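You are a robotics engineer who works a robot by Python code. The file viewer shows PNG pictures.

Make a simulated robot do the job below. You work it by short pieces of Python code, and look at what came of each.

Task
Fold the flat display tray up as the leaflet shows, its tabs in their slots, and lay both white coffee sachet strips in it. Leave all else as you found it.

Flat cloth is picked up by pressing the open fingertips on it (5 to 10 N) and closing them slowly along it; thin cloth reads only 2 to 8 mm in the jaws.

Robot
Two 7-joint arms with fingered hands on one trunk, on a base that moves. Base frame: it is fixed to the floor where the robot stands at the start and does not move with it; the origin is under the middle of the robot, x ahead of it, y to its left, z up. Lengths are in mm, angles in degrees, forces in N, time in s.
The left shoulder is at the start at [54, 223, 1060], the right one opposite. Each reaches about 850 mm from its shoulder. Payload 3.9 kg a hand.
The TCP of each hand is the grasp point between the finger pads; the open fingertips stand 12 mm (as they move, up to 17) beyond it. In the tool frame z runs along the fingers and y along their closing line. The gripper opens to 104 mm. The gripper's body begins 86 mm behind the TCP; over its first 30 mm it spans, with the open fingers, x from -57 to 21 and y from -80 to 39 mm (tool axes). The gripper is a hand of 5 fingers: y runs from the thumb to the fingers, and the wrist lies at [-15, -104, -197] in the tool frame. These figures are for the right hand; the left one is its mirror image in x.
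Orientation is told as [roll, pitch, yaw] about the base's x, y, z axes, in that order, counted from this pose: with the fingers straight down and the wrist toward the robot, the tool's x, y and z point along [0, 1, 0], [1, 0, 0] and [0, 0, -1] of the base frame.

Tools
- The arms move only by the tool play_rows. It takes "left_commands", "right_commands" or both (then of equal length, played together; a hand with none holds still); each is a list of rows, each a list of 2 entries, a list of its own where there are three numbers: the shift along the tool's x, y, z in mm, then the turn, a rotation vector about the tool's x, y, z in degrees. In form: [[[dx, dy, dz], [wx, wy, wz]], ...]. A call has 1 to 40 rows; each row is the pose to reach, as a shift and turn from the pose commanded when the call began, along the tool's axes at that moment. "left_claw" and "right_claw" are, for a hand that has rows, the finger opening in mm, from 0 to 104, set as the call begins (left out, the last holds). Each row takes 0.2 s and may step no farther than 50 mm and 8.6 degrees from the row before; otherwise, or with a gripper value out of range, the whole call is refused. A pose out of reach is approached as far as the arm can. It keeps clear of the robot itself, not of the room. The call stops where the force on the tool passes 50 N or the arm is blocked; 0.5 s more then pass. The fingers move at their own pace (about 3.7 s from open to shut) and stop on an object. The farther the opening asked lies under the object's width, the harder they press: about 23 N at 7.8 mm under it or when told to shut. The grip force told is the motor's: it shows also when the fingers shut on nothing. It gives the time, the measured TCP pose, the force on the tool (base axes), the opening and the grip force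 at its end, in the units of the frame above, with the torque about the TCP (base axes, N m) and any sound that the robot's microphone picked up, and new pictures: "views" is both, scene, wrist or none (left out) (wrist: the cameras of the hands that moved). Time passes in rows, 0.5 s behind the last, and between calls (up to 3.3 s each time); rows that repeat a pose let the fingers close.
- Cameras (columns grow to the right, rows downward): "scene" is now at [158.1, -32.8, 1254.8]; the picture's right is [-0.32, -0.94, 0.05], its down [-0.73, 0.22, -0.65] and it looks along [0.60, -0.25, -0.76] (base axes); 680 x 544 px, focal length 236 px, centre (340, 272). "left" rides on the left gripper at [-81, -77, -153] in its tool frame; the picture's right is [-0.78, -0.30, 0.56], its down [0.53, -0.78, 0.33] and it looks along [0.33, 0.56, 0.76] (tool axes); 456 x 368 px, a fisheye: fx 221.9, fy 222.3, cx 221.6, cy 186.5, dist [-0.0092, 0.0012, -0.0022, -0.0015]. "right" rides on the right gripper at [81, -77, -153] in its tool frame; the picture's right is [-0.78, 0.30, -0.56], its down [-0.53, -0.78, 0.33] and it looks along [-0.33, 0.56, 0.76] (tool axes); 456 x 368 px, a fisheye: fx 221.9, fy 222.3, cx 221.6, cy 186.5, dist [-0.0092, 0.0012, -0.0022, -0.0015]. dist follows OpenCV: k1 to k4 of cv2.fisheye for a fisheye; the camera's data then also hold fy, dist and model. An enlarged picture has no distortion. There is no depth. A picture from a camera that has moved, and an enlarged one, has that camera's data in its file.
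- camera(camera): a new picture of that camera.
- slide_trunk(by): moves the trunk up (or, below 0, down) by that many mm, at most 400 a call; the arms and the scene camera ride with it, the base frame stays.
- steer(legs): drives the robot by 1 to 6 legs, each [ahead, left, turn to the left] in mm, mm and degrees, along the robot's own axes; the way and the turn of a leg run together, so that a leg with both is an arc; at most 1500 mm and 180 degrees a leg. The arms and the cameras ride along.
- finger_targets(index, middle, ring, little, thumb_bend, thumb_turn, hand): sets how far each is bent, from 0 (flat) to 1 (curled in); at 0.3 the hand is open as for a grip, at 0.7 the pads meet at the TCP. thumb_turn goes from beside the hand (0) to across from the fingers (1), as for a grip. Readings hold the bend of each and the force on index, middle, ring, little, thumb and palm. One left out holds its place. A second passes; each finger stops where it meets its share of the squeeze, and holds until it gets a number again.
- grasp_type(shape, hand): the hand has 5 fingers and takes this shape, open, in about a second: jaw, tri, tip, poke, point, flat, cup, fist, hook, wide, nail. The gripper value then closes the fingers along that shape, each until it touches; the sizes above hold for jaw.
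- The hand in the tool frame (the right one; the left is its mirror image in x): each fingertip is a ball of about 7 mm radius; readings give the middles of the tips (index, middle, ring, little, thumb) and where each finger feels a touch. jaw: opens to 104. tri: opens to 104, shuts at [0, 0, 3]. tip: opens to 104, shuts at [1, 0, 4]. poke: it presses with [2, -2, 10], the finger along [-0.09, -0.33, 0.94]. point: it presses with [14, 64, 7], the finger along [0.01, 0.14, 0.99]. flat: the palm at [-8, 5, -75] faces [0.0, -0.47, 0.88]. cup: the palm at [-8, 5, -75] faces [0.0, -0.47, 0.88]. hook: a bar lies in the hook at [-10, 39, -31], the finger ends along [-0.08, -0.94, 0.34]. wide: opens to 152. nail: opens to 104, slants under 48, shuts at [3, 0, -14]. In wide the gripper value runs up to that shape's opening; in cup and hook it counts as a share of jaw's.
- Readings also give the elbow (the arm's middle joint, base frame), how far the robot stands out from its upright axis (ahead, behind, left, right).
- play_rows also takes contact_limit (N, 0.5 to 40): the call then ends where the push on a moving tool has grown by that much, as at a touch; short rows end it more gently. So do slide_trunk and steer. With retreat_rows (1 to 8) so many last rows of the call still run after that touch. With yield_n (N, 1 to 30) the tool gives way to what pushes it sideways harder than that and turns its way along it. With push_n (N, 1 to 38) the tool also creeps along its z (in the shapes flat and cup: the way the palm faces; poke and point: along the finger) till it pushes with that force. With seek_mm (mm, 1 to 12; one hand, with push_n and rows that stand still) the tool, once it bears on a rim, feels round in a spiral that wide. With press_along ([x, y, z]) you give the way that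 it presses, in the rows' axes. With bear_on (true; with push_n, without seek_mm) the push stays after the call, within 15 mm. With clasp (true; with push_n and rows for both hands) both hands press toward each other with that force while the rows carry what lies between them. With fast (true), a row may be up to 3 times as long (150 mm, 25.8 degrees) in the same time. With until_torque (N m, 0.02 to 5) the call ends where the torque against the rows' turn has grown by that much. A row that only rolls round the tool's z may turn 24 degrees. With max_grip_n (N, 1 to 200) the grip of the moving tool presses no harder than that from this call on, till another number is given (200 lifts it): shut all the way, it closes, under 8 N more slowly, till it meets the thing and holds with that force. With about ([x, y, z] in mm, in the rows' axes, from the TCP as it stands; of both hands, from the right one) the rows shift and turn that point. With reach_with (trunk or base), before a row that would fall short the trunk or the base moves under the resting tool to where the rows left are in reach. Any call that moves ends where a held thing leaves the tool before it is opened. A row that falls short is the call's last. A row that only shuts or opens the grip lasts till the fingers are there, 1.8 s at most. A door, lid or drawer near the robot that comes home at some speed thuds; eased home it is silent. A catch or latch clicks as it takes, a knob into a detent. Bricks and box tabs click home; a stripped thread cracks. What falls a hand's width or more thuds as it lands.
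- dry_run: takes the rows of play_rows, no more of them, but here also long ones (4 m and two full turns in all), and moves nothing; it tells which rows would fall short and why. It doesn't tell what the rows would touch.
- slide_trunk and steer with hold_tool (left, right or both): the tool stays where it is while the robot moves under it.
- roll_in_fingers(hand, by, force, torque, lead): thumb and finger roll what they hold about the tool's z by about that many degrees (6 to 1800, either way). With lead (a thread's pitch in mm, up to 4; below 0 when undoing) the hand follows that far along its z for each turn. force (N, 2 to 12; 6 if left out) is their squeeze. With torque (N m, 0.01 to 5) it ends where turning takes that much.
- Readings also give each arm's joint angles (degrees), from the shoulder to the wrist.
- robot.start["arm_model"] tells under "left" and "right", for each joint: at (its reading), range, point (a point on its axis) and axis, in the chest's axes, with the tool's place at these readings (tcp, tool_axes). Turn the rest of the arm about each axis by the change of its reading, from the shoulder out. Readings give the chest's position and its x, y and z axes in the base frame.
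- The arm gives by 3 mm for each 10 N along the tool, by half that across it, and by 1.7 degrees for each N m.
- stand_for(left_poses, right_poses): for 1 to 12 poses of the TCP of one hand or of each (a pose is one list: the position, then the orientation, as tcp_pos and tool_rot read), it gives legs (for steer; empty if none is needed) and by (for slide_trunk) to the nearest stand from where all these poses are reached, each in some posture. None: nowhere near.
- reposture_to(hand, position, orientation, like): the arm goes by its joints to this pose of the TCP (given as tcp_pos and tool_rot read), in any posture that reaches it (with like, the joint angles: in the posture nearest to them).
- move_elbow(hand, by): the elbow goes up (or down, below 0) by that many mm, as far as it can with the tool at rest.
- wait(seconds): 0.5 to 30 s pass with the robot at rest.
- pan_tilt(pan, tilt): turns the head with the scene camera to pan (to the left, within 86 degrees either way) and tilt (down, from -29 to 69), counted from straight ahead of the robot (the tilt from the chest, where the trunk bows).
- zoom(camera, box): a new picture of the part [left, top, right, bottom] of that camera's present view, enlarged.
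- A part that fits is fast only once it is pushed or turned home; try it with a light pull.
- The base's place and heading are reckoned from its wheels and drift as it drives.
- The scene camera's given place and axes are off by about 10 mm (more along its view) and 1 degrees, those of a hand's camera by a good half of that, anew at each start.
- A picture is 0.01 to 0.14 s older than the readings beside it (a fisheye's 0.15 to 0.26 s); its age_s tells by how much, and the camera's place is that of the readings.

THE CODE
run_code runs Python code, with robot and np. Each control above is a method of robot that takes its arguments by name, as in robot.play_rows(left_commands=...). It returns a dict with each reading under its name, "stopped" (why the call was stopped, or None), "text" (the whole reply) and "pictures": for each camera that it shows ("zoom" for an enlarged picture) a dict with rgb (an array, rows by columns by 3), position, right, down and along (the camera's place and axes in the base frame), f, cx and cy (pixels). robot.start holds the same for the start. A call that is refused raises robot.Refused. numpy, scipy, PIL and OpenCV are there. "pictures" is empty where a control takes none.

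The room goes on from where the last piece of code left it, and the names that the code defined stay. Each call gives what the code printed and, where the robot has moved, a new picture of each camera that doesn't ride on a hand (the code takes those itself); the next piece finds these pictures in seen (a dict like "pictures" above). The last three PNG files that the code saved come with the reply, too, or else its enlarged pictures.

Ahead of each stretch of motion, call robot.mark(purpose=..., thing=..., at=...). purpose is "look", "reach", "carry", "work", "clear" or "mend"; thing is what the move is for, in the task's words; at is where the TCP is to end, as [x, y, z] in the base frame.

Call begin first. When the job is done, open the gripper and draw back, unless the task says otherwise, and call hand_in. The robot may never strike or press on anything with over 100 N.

Request:
begin()

```text
The code runs in /workdir/runs/start0.
t: 0.0
left_tcp_pos: [531.5, 57.3, 1057.2]
left_tool_rot: [0.0, 0.2, 0.0]
left_wrist_force: [-0.1, 0.4, -0.7]
left_torque: [-0.02, 0.03, -0.01]
left_finger_gap: 103.6
left_grasp_force: 0.0
left_shape: jaw
left_bend: [0.3, 0.3, 0.3, 0.3, 0.3, 0.97]
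left_finger forces: [0.1, 0.1, 0.0, 0.0, 0.0, 0.0]
left_fingertips: [[-5.8, 58.4, 2.9], [10.8, 58.4, 4.1], [28.1, 60.9, 0.1], [43.6, 56.4, -18.7], [-0.5, -59.3, 2.0]]
left_joint angles: [98.2, 17.4, -51.5, 97.9, 54.1, -115.2, 59.7]
left_elbow: [371.3, 304.2, 1066.9]
right_tcp_pos: [404.7, -275.0, 973.9]
right_tool_rot: [0.0, 0.2, 0.0]
right_wrist_force: [-0.8, -1.0, 0.2]
right_torque: [-0.01, -0.01, 0.02]
right_finger_gap: 104.1
right_grasp_force: 0.0
right_shape: jaw
right_bend: [0.3, 0.3, 0.3, 0.3, 0.3, 0.97]
right_finger forces: [0.1, 0.1, 0.0, 0.0, 0.0, 0.1]
right_fingertips: [[5.1, 58.0, 3.1], [-10.8, 58.7, 4.2], [-27.7, 59.0, 0.0], [-42.9, 57.0, -19.2], [-0.9, -59.1, 2.5]]
right_joint angles: [6.1, 125.6, 14.9, 135.4, 89.0, -50.2, 63.0]
right_elbow: [84.6, -485.6, 1251.1]
trunk travel left (down, up): [-183.0, 209.0]
robot x, y, heading: [-1.8, 4.1, -0.3]
stands out: [606.0, 421.0, 378.0, 568.0]
chest position: [16.4, -1.7, 1066.3]
chest axes: [[0.9877, 0.0002, -0.1564], [0.0, 1.0, 0.0011], [0.1564, -0.0011, 0.9877]]
head pan, tilt: [-19.1, 41.2]
at 0 s; pictures: scene
```

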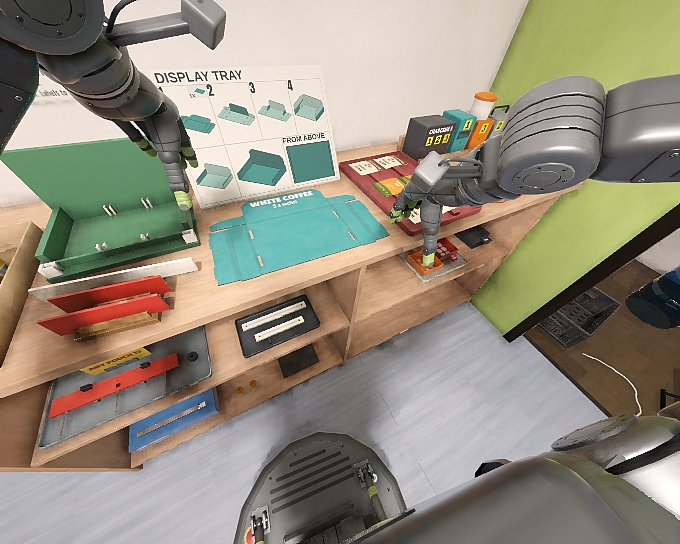

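```python
from PIL import Image
def save(p,name):
    Image.fromarray(np.asarray(p['rgb']).astype('uint8')).save(name)
def zoom(box,name,cam='scene'):
    r=robot.zoom(camera=cam,box=box); p=r['pictures']['zoom']; save(p,name); return p
z1=zoom([150,55,350,215],'z1.png')
z2=zoom([200,160,400,320],'z2.png')
z3=zoom([330,110,490,238],'z3.png')
print({k:v for k,v in z1.items() if k!='rgb'}, z1['rgb'].shape)
print(robot.start.keys())
print(robot.start['arm_model'])
```

```text
{'position': array([ 158.1,  -32.8, 1254.8]), 'right': array([-0.3239, -0.9448,  0.0502]), 'down': array([-0.7327,  0.2169, -0.645 ]), 'along': array([ 0.5985, -0.2457, -0.7625]), 'f': 800.8, 'cx': 646.0, 'cy': 737.8, 'age_s': 0.116} (544, 680, 3)
dict_keys(['stopped', 'text', 't', 'left_tcp_pos', 'left_tool_rot', 'left_wrist_force', 'left_torque', 'left_finger_gap', 'left_grasp_force', 'left_shape', 'left_bend', 'left_finger forces', 'left_fingertips', 'left_joint angles', 'left_elbow', 'right_tcp_pos', 'right_tool_rot', 'right_wrist_force', 'right_torque', 'right_finger_gap', 'right_grasp_force', 'right_shape', 'right_bend', 'right_finger forces', 'right_fingertips', 'right_joint angles', 'right_elbow', 'trunk travel left (down, up)', 'robot x, y, heading', 'stands out', 'chest position', 'chest axes', 'head pan, tilt', 'pictures', 'arm_model'])
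{'left': {'at': [98.19, 17.41, -51.49, 97.91, 54.1, -115.22, 59.66], 'range': [[-66.0, 170.0], [-23.0, 147.0], [-147.0, 147.0], [2.0, 144.0], [-164.0, 164.0], [-115.0, 115.0], [-172.0, 172.0]], 'point': [[38.5, 154.8, 0.3], [38.5, 224.3, 0.2], [131.3, 253.7, 13.7], [350.7, 307.3, 58.1], [370.8, 235.7, 123.1], [373.0, 75.3, 251.8], [412.6, 75.3, 213.6]], 'axis': [[-0.0002, -1.0, 0.0011], [-0.1439, 0.0011, 0.9896], [-0.9443, -0.2991, -0.137], [0.2968, -0.595, -0.7469], [-0.0106, 0.78, -0.6257], [-0.5995, -0.5058, -0.6204], [-0.7195, 0.001, 0.6945]], 'slides': [False, False, False, False, False, False, False], 'tcp': [507.0, 60.1, 73.4], 'tool_axes': [[0.0002, 1.0, -0.0013], [0.9876, 0.0, 0.1567], [0.1567, -0.0013, -0.9876]]}, 'right': {'at': [6.05, 125.62, 14.94, 135.4, 89.04, -50.19, 62.97], 'range': [[-66.0, 170.0], [-23.0, 147.0], [-147.0, 147.0], [2.0, 144.0], [-164.0, 164.0], [-115.0, 115.0], [-172.0, 172.0]], 'point': [[38.4, -152.3, 0.6], [38.4, -221.8, 0.7], [32.3, -301.7, 57.7], [36.7, -484.9, 196.9], [117.3, -428.0, 190.7], [261.9, -287.4, 150.8], [301.5, -287.4, 112.6]], 'axis': [[-0.0002, -1.0, 0.0011], [-0.9943, 0.0001, -0.1068], [-0.0624, -0.8122, 0.58], [-0.3402, 0.5636, 0.7527], [0.7032, 0.6839, -0.1943], [0.6185, -0.4538, 0.6415], [0.7195, -0.001, -0.6945]], 'slides': [False, False, False, False, False, False, False], 'tcp': [395.9, -272.6, -27.7], 'tool_axes': [[0.0002, 1.0, -0.0012], [0.9876, 0.0, 0.1567], [0.1567, -0.0012, -0.9876]]}}
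at 0 s; pictures: z1.png, z2.png, z3.png
```

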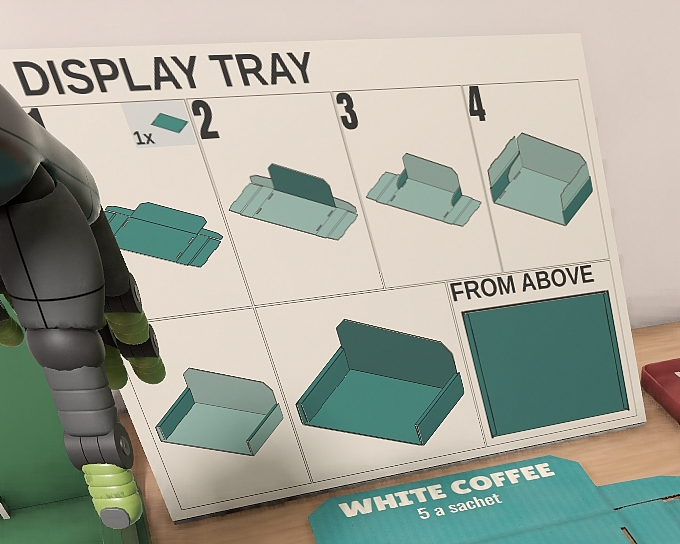

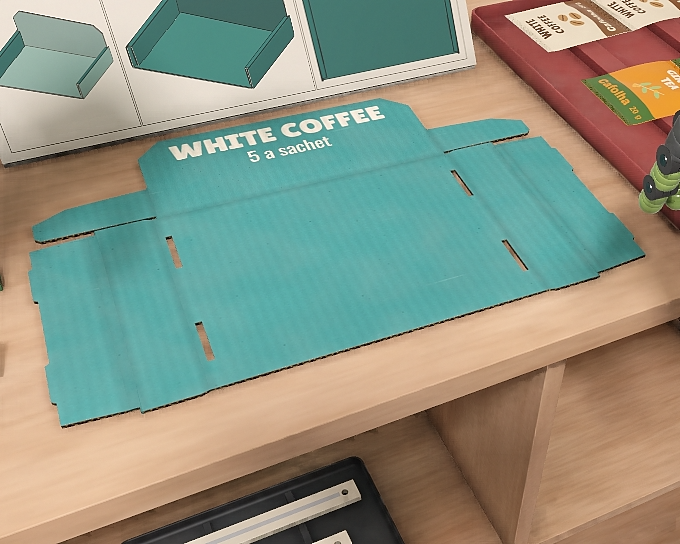

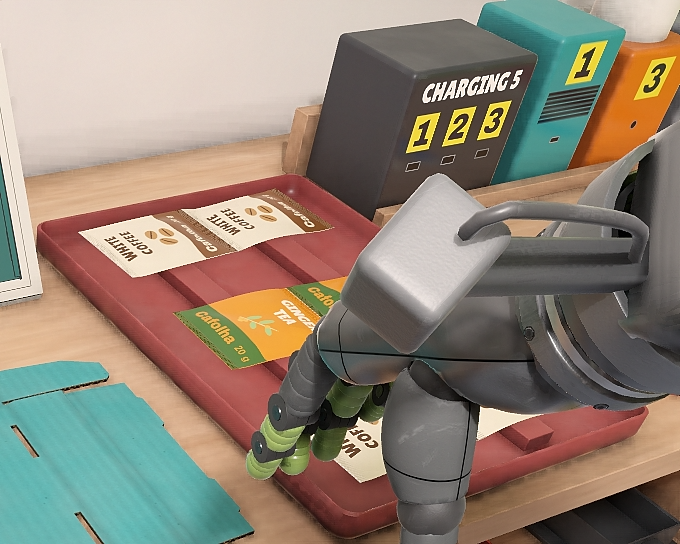

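```python
a=zoom([210,90,260,130],'a.png'); b=zoom([250,88,300,128],'b.png'); c=zoom([285,86,335,126],'c.png')
d=zoom([190,155,240,195],'d.png'); e=zoom([235,145,290,189],'e.png'); f=zoom([280,135,345,187],'f.png')
Image.fromarray(np.vstack([np.hstack([a['rgb'],b['rgb']]),np.hstack([c['rgb'],d['rgb']]),np.hstack([e['rgb'],f['rgb']])])).save('leaf.png')
L0=robot.camera(camera='left')['pictures']['left']; save(L0,'L.png')
R0=robot.camera(camera='right')['pictures']['right']; save(R0,'R.png')
print({k:v for k,v in L0.items() if k!='rgb'});print({k:v for k,v in R0.items() if k!='rgb'})
```

```text
{'position': array([ 454.6,  -23.7, 1210.9]), 'right': array([-0.2963, -0.7756, -0.5573]), 'down': array([-0.777 ,  0.5351, -0.3316]), 'along': array([ 0.5554,  0.3349, -0.7612]), 'f': 221.9, 'cx': 221.6, 'cy': 186.5, 'fy': 222.3, 'dist': array([-0.0092,  0.0012, -0.0022, -0.0015]), 'model': 'fisheye', 'age_s': 0.183}
{'position': array([ 328.9, -192.8, 1126.5]), 'right': array([ 0.2953, -0.7778,  0.5548]), 'down': array([-0.7774, -0.5332, -0.3337]), 'along': array([ 0.5554, -0.3328, -0.7621]), 'f': 221.9, 'cx': 221.6, 'cy': 186.5, 'fy': 222.3, 'dist': array([-0.0092,  0.0012, -0.0022, -0.0015]), 'model': 'fisheye', 'age_s': 0.157}
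at 0 s; pictures: leaf.png, L.png, R.png
```

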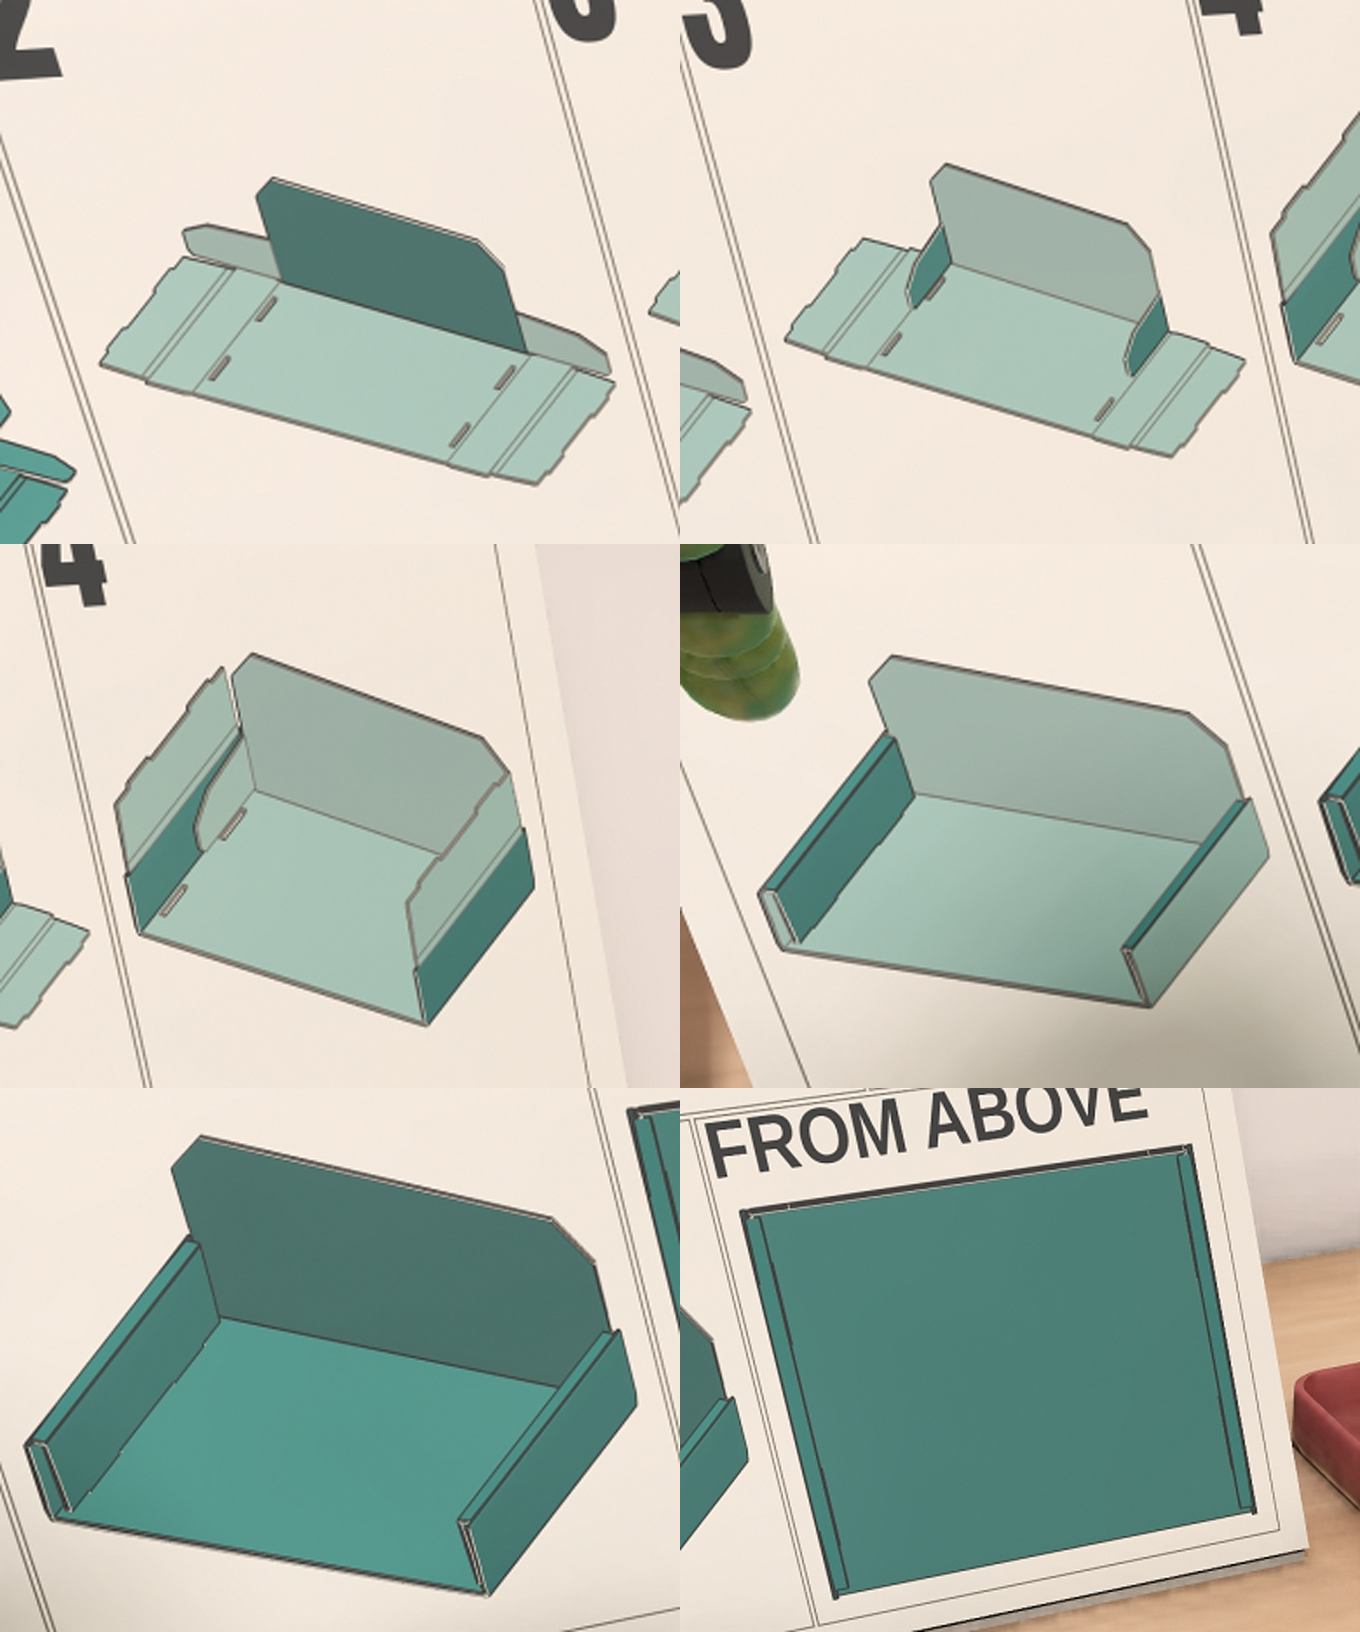

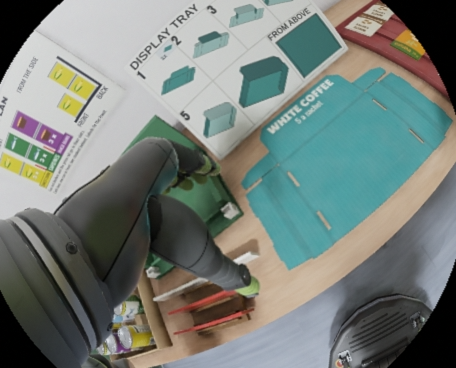

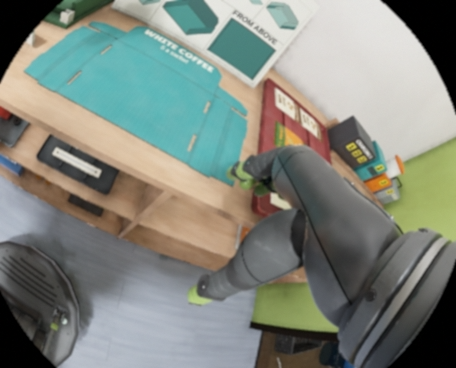

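```python
import cv2
def ray(p,u,v):
    if p.get('model')=='fisheye':
        K=np.array([[p['f'],0,p['cx']],[0,p['fy'],p['cy']],[0,0,1.]])
        x,y=cv2.fisheye.undistortPoints(np.array([[[u,v]]],float),K,np.array(p['dist'],float))[0,0]
    else:
        x=(u-p['cx'])/p['f']; y=(v-p['cy'])/p.get('fy',p['f'])
    d=np.array(p['along'])+x*np.array(p['right'])+y*np.array(p['down'])
    return np.array(p['position'],float), d/np.linalg.norm(d)
def onz(p,u,v,z):
    o,d=ray(p,u,v); return o+d*(z-o[2])/d[2]
def tri(*obs):
    A=np.zeros((3,3));b=np.zeros(3);rs=[ray(*o) for o in obs]
    for o,d in rs:
        M=np.eye(3)-np.outer(d,d);A+=M;b+=M@o
    X=np.linalg.solve(A,b)
    return X,[round(float(np.linalg.norm(np.cross(X-o,d))),1) for o,d in rs]
def proj(p,X):
    X=np.asarray(X,float);d=X-np.array(p['position'])
    x=d@np.array(p['right']);y=d@np.array(p['down']);z=d@np.array(p['along'])
    if p.get('model')=='fisheye':
        r=np.hypot(x,y);th=np.arctan2(r,z);k=p['dist']
        td=th*(1+k[0]*th**2+k[1]*th**4+k[2]*th**6+k[3]*th**8)
        return np.stack([p['cx']+p['f']*td*x/r,p['cy']+p['fy']*td*y/r],-1)
    return np.stack([p['cx']+p['f']*x/z,p['cy']+p.get('fy',p['f'])*y/z],-1)
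np.set_printoptions(precision=1,suppress=True,linewidth=200)
zl=zoom([235,60,456,275],'zl.png','left'); zr=zoom([15,10,260,200],'zr.png','right')
print({k:v for k,v in zl.items() if k!='rgb'},zl['rgb'].shape);print({k:v for k,v in zr.items() if k!='rgb'})
```

```text
{'position': array([ 454.6,  -23.7, 1210.9]), 'right': array([-0.3, -0.8, -0.6]), 'down': array([-0.8,  0.5, -0.3]), 'along': array([ 0.6,  0.3, -0.8]), 'f': 106.3, 'cx': 227.8, 'cy': 227.8, 'age_s': 0.183} (456, 456, 3)
{'position': array([ 328.9, -192.8, 1126.5]), 'right': array([ 0.3, -0.8,  0.6]), 'down': array([-0.8, -0.5, -0.3]), 'along': array([ 0.6, -0.3, -0.8]), 'f': 192.2, 'cx': 412.1, 'cy': 412.1, 'age_s': 0.157}
at 0 s; pictures: zl.png, zr.png
```

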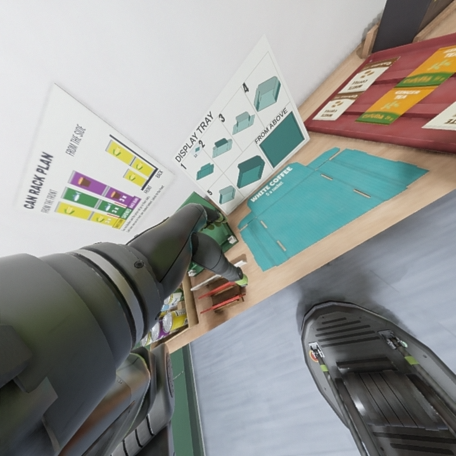

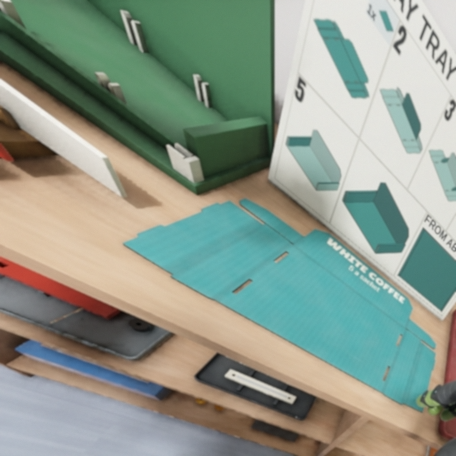

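```python
def up(p,name,k=3,box=None):
    im=np.asarray(p['rgb']).astype('uint8')
    if box: im=im[box[1]:box[3],box[0]:box[2]]
    Image.fromarray(cv2.resize(im,None,fx=k,fy=k,interpolation=cv2.INTER_CUBIC)).save(name)
print(tri((z2,62,427),(L0,289,269),(R0,25,70)))
print(tri((z2,205,341),(L0,323,220),(R0,74,77)))
print(tri((z2,173,252),(L0,293,179),(R0,106,49)))
print(tri((z2,514,255),(L0,411,132),(R0,192,142)))
print(tri((z2,462,183),(L0,380,104),(R0,207,108)))
print(tri((z2,205,341),(zr,243,286)),tri((z2,173,252),(zr,281,257)),tri((z2,62,427),(zr,124,244)))
up(L0,'L.png',4,[230,50,456,280]);up(R0,'R.png',4,[10,10,260,200])
```

```text
(array([501.9,  81.2, 854.8]), [9.8, 7.4, 4.3])
(array([544.4,  -6.3, 859. ]), [8.8, 5.4, 6.2])
(array([636.2,   3.7, 861.2]), [9.5, 6.1, 5.2])
(array([ 581.4, -235. ,  848.8]), [6.0, 3.2, 7.1])
(array([ 659. , -221.6,  862.4]), [8.9, 3.2, 7.0])
(array([552.3,  -0.5, 850.4]), [6.3, 6.3]) (array([651.8,  12.1, 848. ]), [6.2, 6.2]) (array([504.3,  89.2, 850.2]), [6.6, 6.6])
at 0 s; pictures: L.png, R.png
```

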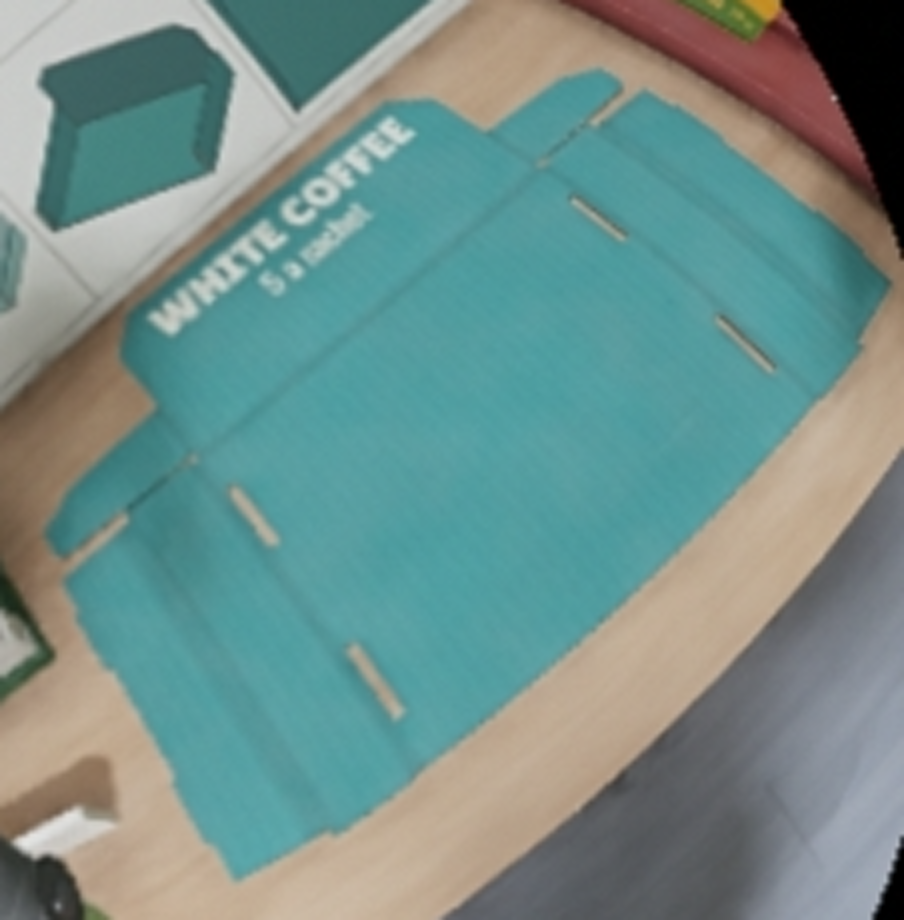

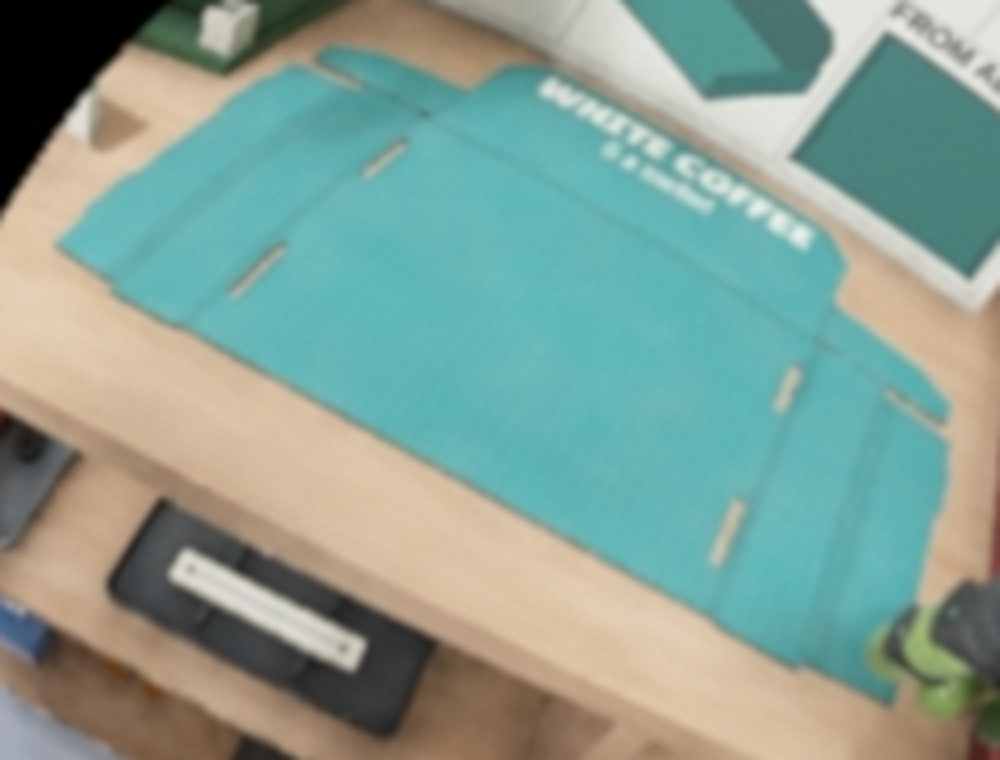

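```python
from scipy.spatial.transform import Rotation as Rot
from scipy.optimize import least_squares
Lp=np.array([(237,881),(353,647),(399,717),(235,488),(274,545),(572,198),(626,239),(720,318),(773,370),(890,284),(643,89),(65,580)],float)
Rp=np.array([(57,245),(283,244),(234,297),(404,143),(366,176),(795,367),(781,411),(738,501),(716,565),(892,706),(948,435),(297,64)],float)
Sp=np.array([(62,427),(198,322),(211,360),(168,236),(178,267),(453,170),(470,196),(504,240),(526,270),(646,256),(541,137),(29,252)],float)
Lp=(Lp+.5)/4-.5+[230,50];Rp=(Rp+.5)/4-.5+[10,10]
def corr(p,e):
    q=dict(p);A=np.stack([p['right'],p['down'],p['along']],1)
    q['position']=np.array(p['position'])+A@e[:3]
    A2=A@Rot.from_rotvec(np.radians(e[3:6])).as_matrix()
    q['right'],q['down'],q['along']=A2.T
    return q
def res(x):
    out=[];z=x[18];P=np.c_[x[19:].reshape(-1,2),np.full(12,z)]
    for i,(p,uv,s,sp,sr) in enumerate([(z2,Sp,1.5,8,1),(L0,Lp,.5,4,.6),(R0,Rp,.5,4,.6)]):
        e=x[6*i:6*i+6];out+=list(((proj(corr(p,e),P)-uv)/s).ravel());out+=list(e[:3]/sp)+list(e[3:]/sr)
    return np.array(out)
x0=np.r_[np.zeros(18),852,np.array([onz(z2,*u,852)[:2] for u in Sp]).ravel()]
s=least_squares(res,x0);print(s.cost,s.x[:18].reshape(3,6),s.x[18]);print(s.x[19:].reshape(-1,2))
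cov=np.linalg.inv(s.jac.T@s.jac);print(np.sqrt(np.diag(cov))[:23])
E={'scene':s.x[:6].copy(),'left':s.x[6:12].copy(),'right':s.x[12:18].copy()};Z0=s.x[18]
def ortho(p,z,xr,yr,k=2,name=None,grid=50):
    xs=np.arange(xr[1],xr[0],-1/k);ys=np.arange(yr[1],yr[0],-1/k)
    X,Y=np.meshgrid(xs,ys,indexing='ij');P=np.stack([X,Y,np.full_like(X,z)],-1)
    uv=proj(p,P).astype('float32')
    im=cv2.remap(np.asarray(p['rgb']).astype('uint8'),uv[...,0],uv[...,1],cv2.INTER_CUBIC)
    if grid:
        ov=im.copy()
        for x in range(int(np.ceil(xr[0]/grid))*grid,int(xr[1]),grid):
            r=int((xr[1]-x)*k);cv2.line(ov,(0,r),(im.shape[1],r),(0,0,255),1)
        for y in range(int(np.ceil(yr[0]/grid))*grid,int(yr[1]),grid):
            c=int((yr[1]-y)*k);cv2.line(ov,(c,0),(c,im.shape[0]),(0,0,255),1)
        im=cv2.addWeighted(im,.75,ov,.25,0)
        for x in range(int(np.ceil(xr[0]/grid))*grid,int(xr[1]),grid): cv2.putText(im,str(x),(2,int((xr[1]-x)*k)-2),0,.4,(0,0,255),1)
        for y in range(int(np.ceil(yr[0]/grid))*grid,int(yr[1]),grid): cv2.putText(im,str(y),(int((yr[1]-y)*k)+2,12),0,.4,(0,0,255),1)
    if name: Image.fromarray(im).save(name)
    return im
zw=zoom([120,90,500,394],'zw.png')
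ortho(corr(zw,E['scene']),Z0,(420,900),(-680,280),1.5,'o1.png');
ortho(corr(z2,E['scene']),Z0,(460,850),(-400,160),2.5,'o2.png');
```

```text
18.34423084244924 [[ 4.7  6.7  6.2 -0.3  0.5 -0.1]
 [-2.3  2.9 -1.5 -0.2 -0.1  0.2]
 [ 2.6 -1.8  1.7 -0.7 -0.4  0.1]] 849.7869964344571
[[ 497.9   80.1]
 [ 561.5   -6.1]
 [ 525.8  -10. ]
 [ 655.8    3.7]
 [ 621.2    0.5]
 [ 680.3 -224.3]
 [ 645.5 -228.8]
 [ 585.1 -234.7]
 [ 550.3 -239.1]
 [ 541.8 -333.1]
 [ 710.1 -313.6]
 [ 665.8   97.5]]
[4.4 4.9 5.  0.4 0.4 0.3 3.5 3.2 3.1 0.4 0.4 0.4 3.2 3.4 3.  0.4 0.4 0.3 7.9 4.8 5.2 5.9 4. ]
at 0 s; pictures: zw.png, o1.png, o2.png
```

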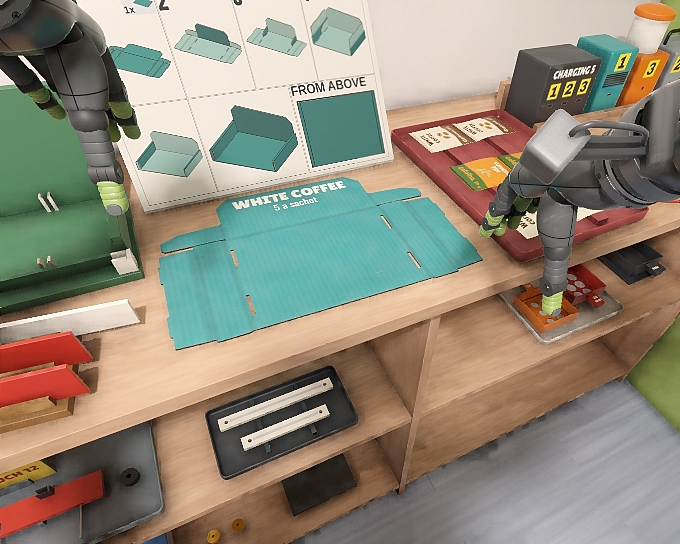

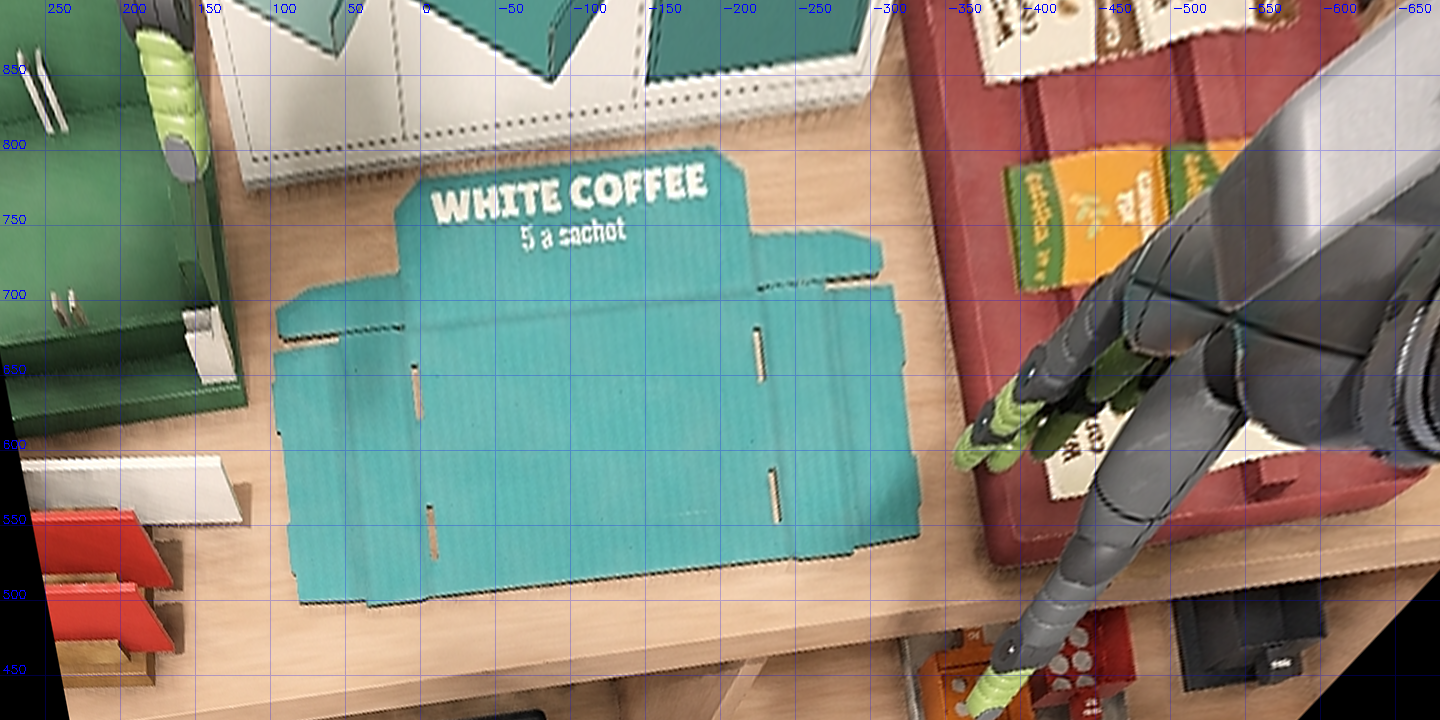

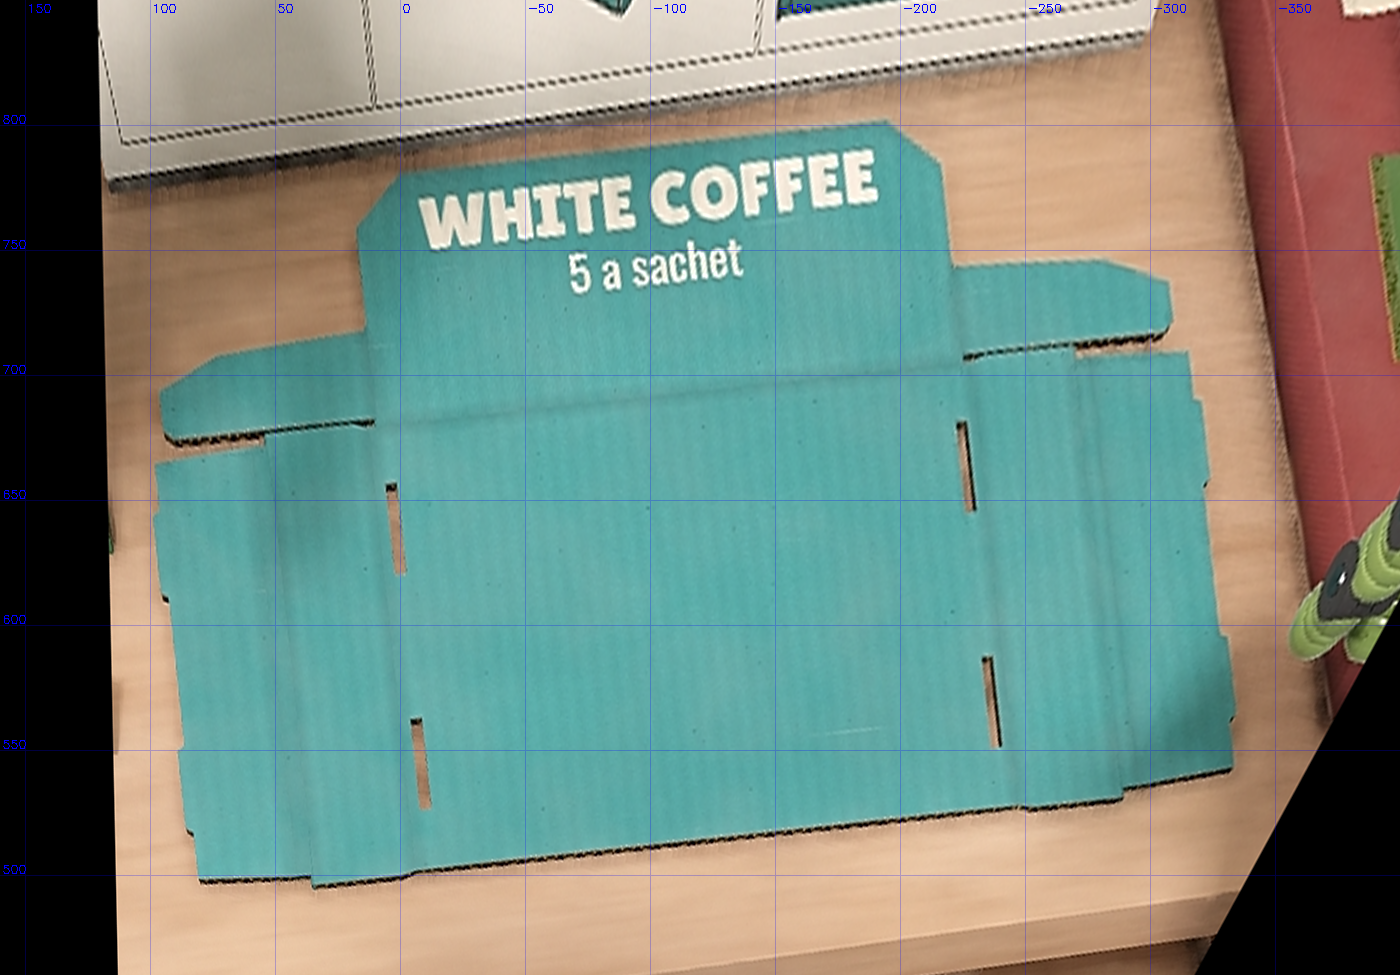

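```python
a=zoom([200,215,290,290],'a.png'); b=zoom([320,185,400,250],'b.png'); c=zoom([232,170,332,235],'c.png')
for n in 'abc':
    Image.open(n+'.png').resize((1360,1088),Image.LANCZOS).save(n+'.png')
```

```text
at 0 s; pictures: a.png, b.png, c.png
```

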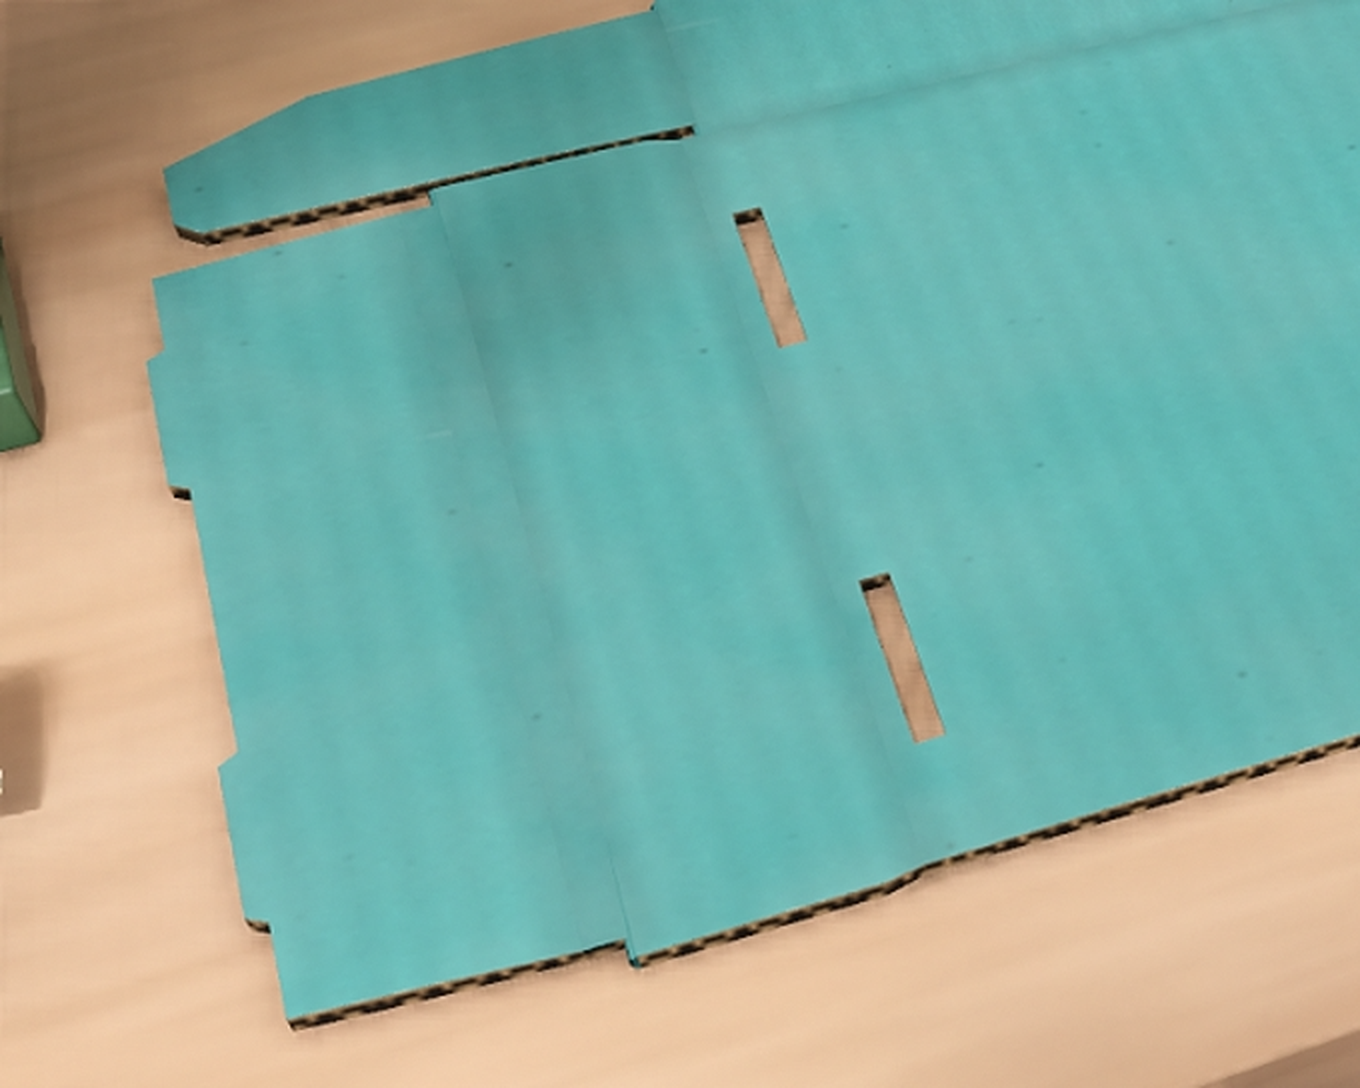

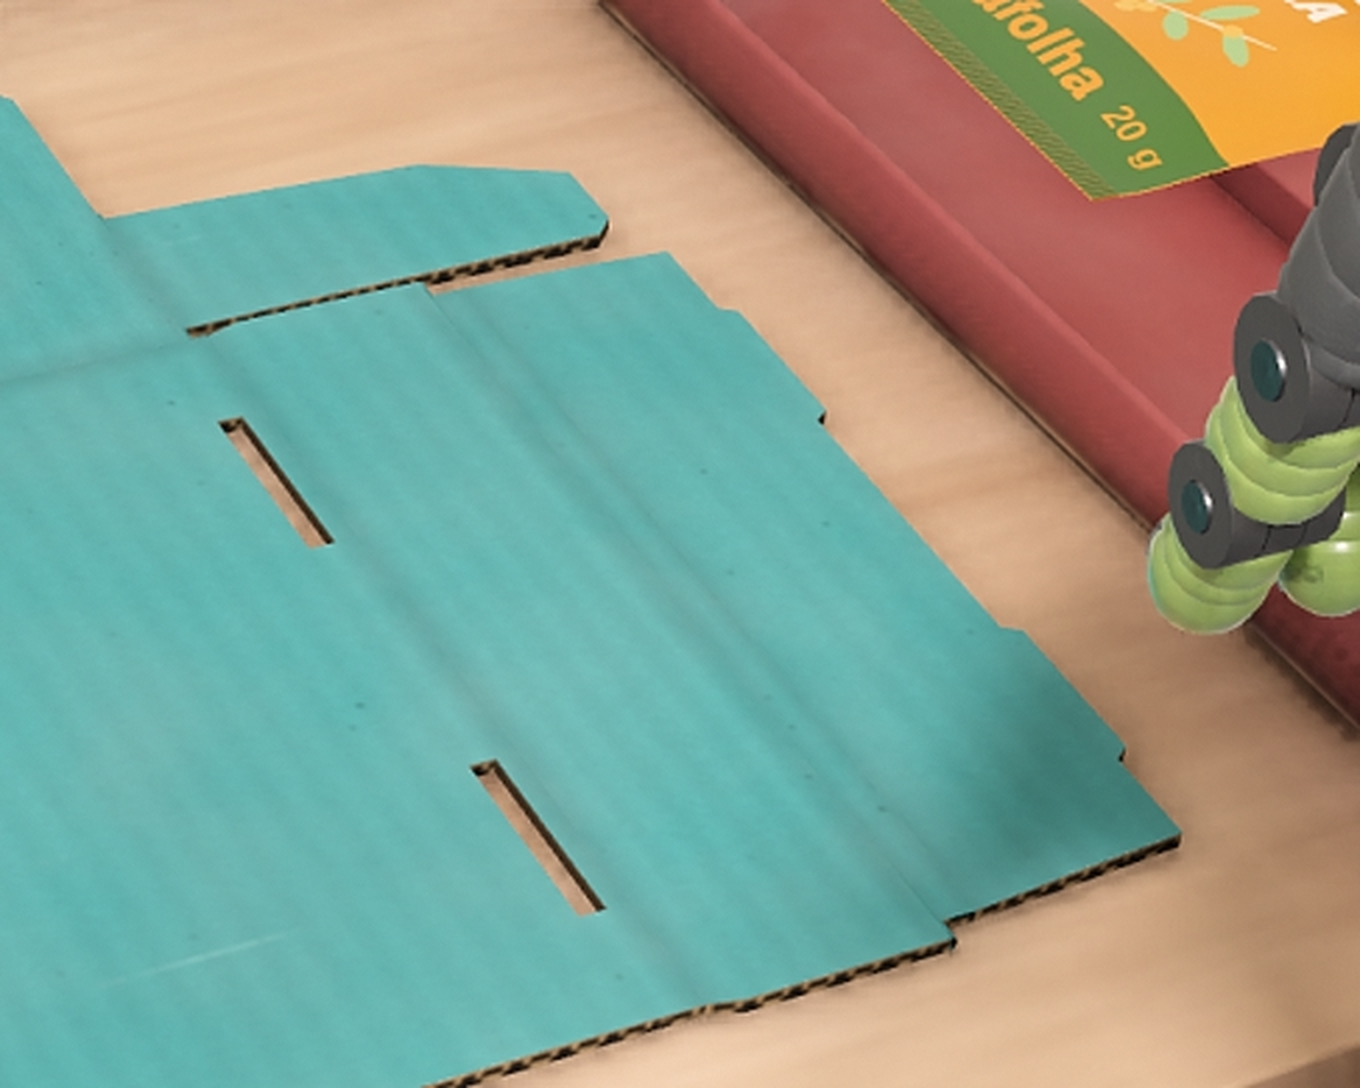

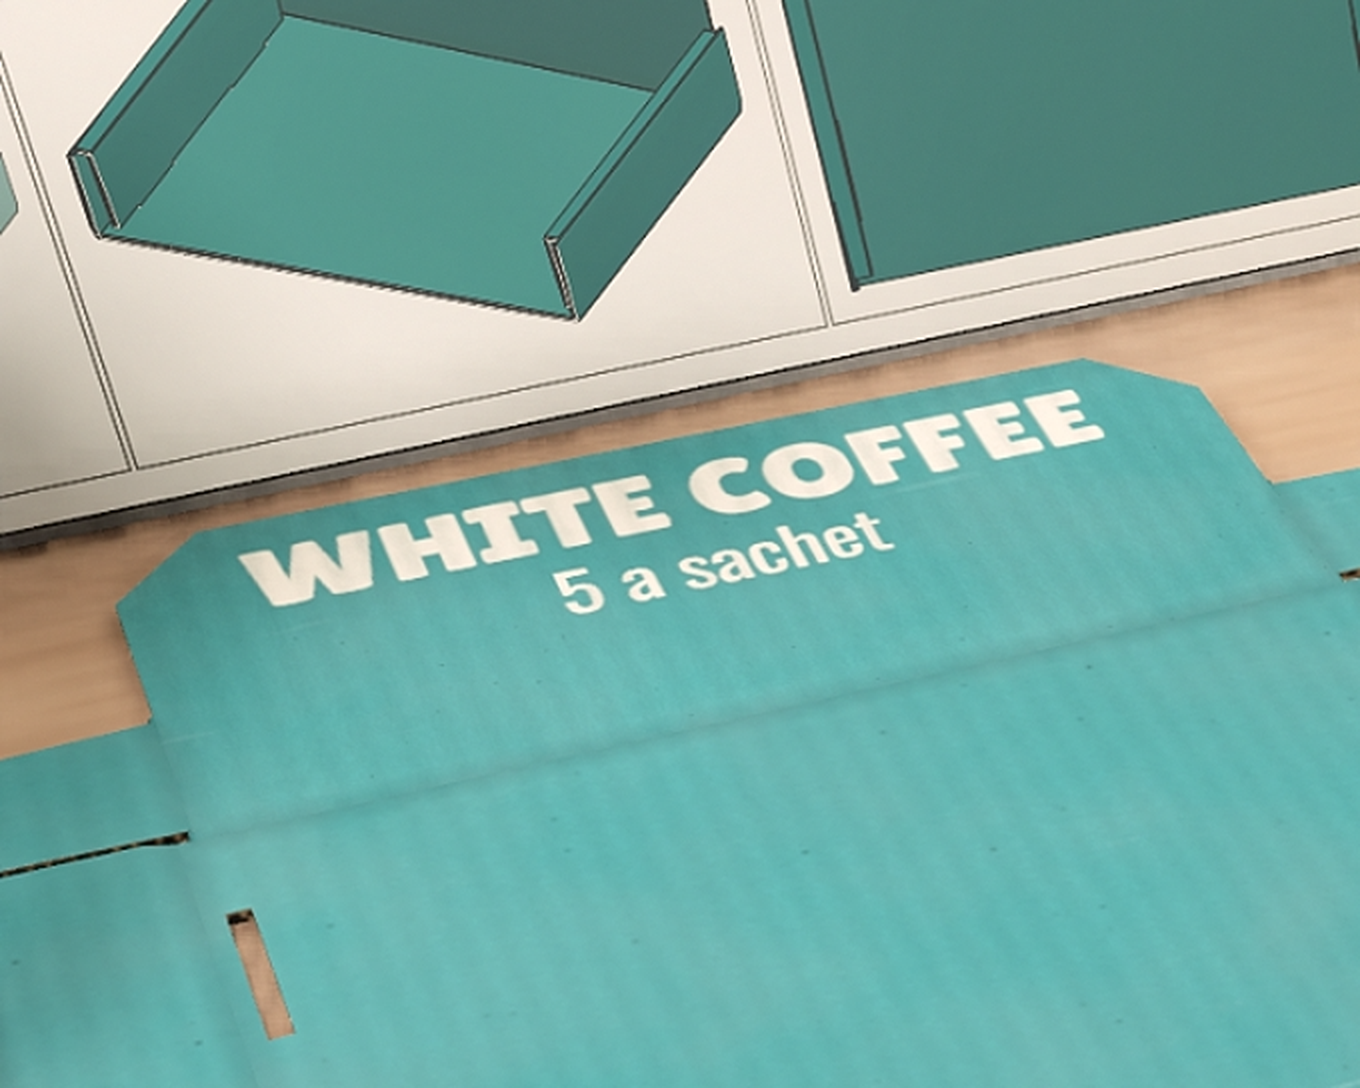

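```python
def S(p,u,v,z=None,k=1):
    return onz(corr(p,E['scene']),(u+.5)/k-.5,(v+.5)/k-.5,Z0 if z is None else z)
A_={'slotBL':[(733,212),(761,208),(808,341),(781,347)],'slotFL':[(859,578),(889,572),(946,736),(915,743)],'earL':[(652,8),(310,96),(164,170),(173,222),(207,232),(692,126),(694,136)],'outerL':[(668,140),(429,193),(434,207),(153,279),(163,352),(147,361),(170,486),(190,488),(237,752),(219,768),(245,917),(270,923),(288,1019),(622,939),(634,960),(890,881),(925,864),(1350,737)]}
B_={'slotBR':[(219,422),(242,417),(334,543),(310,548)],'slotFR':[(470,766),(497,760),(607,909),(580,917)],'earR':[(104,217),(420,164),(570,172),(608,218),(598,236),(186,327)],'outerR':[(422,282),(432,293),(667,252),(720,308),(738,311),(826,412),(1000,627),(1022,630),(1126,750),(1182,834),(944,918),(955,938),(740,1001),(710,1003)]}
C_={'back':[(152,720),(118,605),(195,533),(1084,358),(1199,386),(1272,483)],'leaflet':[(0,553),(1360,272),(0,535),(1360,258)]}
pts={}
for p,D in((a,A_),(b,B_),(c,C_)):
    for k,v in D.items(): pts[k]=np.array([S(p,*u,k=2) for u in v])
sl={k:pts[k].mean(0) for k in pts if k.startswith('slot')}
Vd=(sl['slotBL']+sl['slotFL']-sl['slotBR']-sl['slotFR']);Vd/=np.linalg.norm(Vd);Ud=np.array([Vd[1],-Vd[0],0])
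C0=np.mean(list(sl.values()),0);print(C0,np.degrees(np.arctan2(Ud[1],Ud[0])))
for k,v in pts.items(): print(k,[(round((q-C0)@Ud,1).item(),round((q-C0)@Vd,1).item()) for q in v])
for u in [(0,518),(680,291)]:
    q=S(z2,*u,z=Z0-3);print('edge',q,(q-C0)@Ud,(q-C0)@Vd)
# leaflet top corners
print(tri((corr(z1,E['scene']),582,33),(corr(zl,E['left']),266,36)))
print(tri((corr(z1,E['scene']),646,424),(corr(zl,E['left']),310,139)))
print(tri((corr(z1,E['scene']),175,521),(corr(zl,E['left']),227,216)))
```

```text
[ 603.6 -117.6  849.8] 6.136445932312935
slotBL [(65.9, 117.0), (65.3, 112.4), (28.8, 112.4), (28.9, 116.8)]
slotFL [(-28.4, 117.1), (-28.9, 112.5), (-66.0, 112.6), (-65.6, 117.2)]
earL [(127.8, 118.7), (123.4, 177.9), (111.5, 203.1), (96.9, 203.3), (92.3, 198.4), (91.6, 118.8), (88.7, 119.0)]
outerL [(89.2, 123.4), (89.4, 163.2), (85.4, 163.0), (83.2, 207.9), (64.1, 208.4), (62.8, 211.0), (31.5, 210.9), (29.9, 208.1), (-29.9, 208.4), (-32.1, 211.1), (-62.5, 211.2), (-64.9, 208.2), (-83.4, 208.2), (-86.7, 163.8), (-91.1, 163.0), (-90.6, 126.8), (-89.4, 121.4), (-89.2, 57.0)]
slotBR [(65.6, -112.6), (65.5, -116.8), (29.0, -116.7), (29.2, -112.4)]
slotFR [(-28.9, -112.6), (-29.1, -117.1), (-65.6, -117.2), (-65.7, -112.6)]
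earR [(128.0, -118.3), (123.9, -178.7), (112.1, -203.3), (96.6, -203.0), (92.1, -198.6), (92.5, -118.4)]
outerR [(90.3, -162.7), (86.7, -162.9), (83.4, -207.9), (64.9, -208.5), (63.0, -211.1), (31.5, -210.9), (-29.6, -208.3), (-31.6, -211.3), (-63.3, -211.0), (-83.6, -208.3), (-86.3, -163.7), (-90.7, -163.0), (-90.6, -126.2), (-89.3, -121.8)]
back [(128.2, 118.4), (168.2, 117.4), (188.0, 98.3), (188.5, -97.7), (169.0, -117.7), (127.9, -118.0)]
leaflet [(194.3, 135.9), (201.5, -172.0), (200.7, 134.8), (207.3, -174.6)]
edge [445.1 113.6 846.8] -132.90089914842926 246.85902679265047
edge [ 502.2 -341.9  846.8] -124.78617117850168 -212.08844773647556
(array([ 966. , -273.5, 1111.1]), [2.6, 2.6])
(array([ 834.9, -299.3,  849. ]), [0.6, 0.6])
(array([766. , 115.5, 858.3]), [2.8, 2.8])
at 0 s; pictures: none, as the robot has not moved
```

```python
f1=zoom([380,190,430,230],'f1.png'); f2=zoom([405,235,455,275],'f2.png'); f3=zoom([160,178,210,218],'f3.png'); f4=zoom([130,125,200,181],'f4.png')
Image.fromarray(np.vstack([np.hstack([f1['rgb'],f2['rgb']]),np.hstack([f3['rgb'],f4['rgb']])])).save('fing.png')
g1=zoom([220,145,280,205],'g1.png','right');g2=zoom([175,260,235,320],'g2.png','right');g3=zoom([175,140,235,200],'g3.png','left');g4=zoom([215,255,275,315],'g4.png','left')
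import os
for n in ['f1','f2','f3','f4','g1','g2','g3','g4']: os.remove(n+'.png')
Image.fromarray(np.vstack([np.hstack([g1['rgb'],g2['rgb']]),np.hstack([g3['rgb'],g4['rgb']])])).save('fing2.png')
```

```text
at 0 s; pictures: fing.png, fing2.png
```

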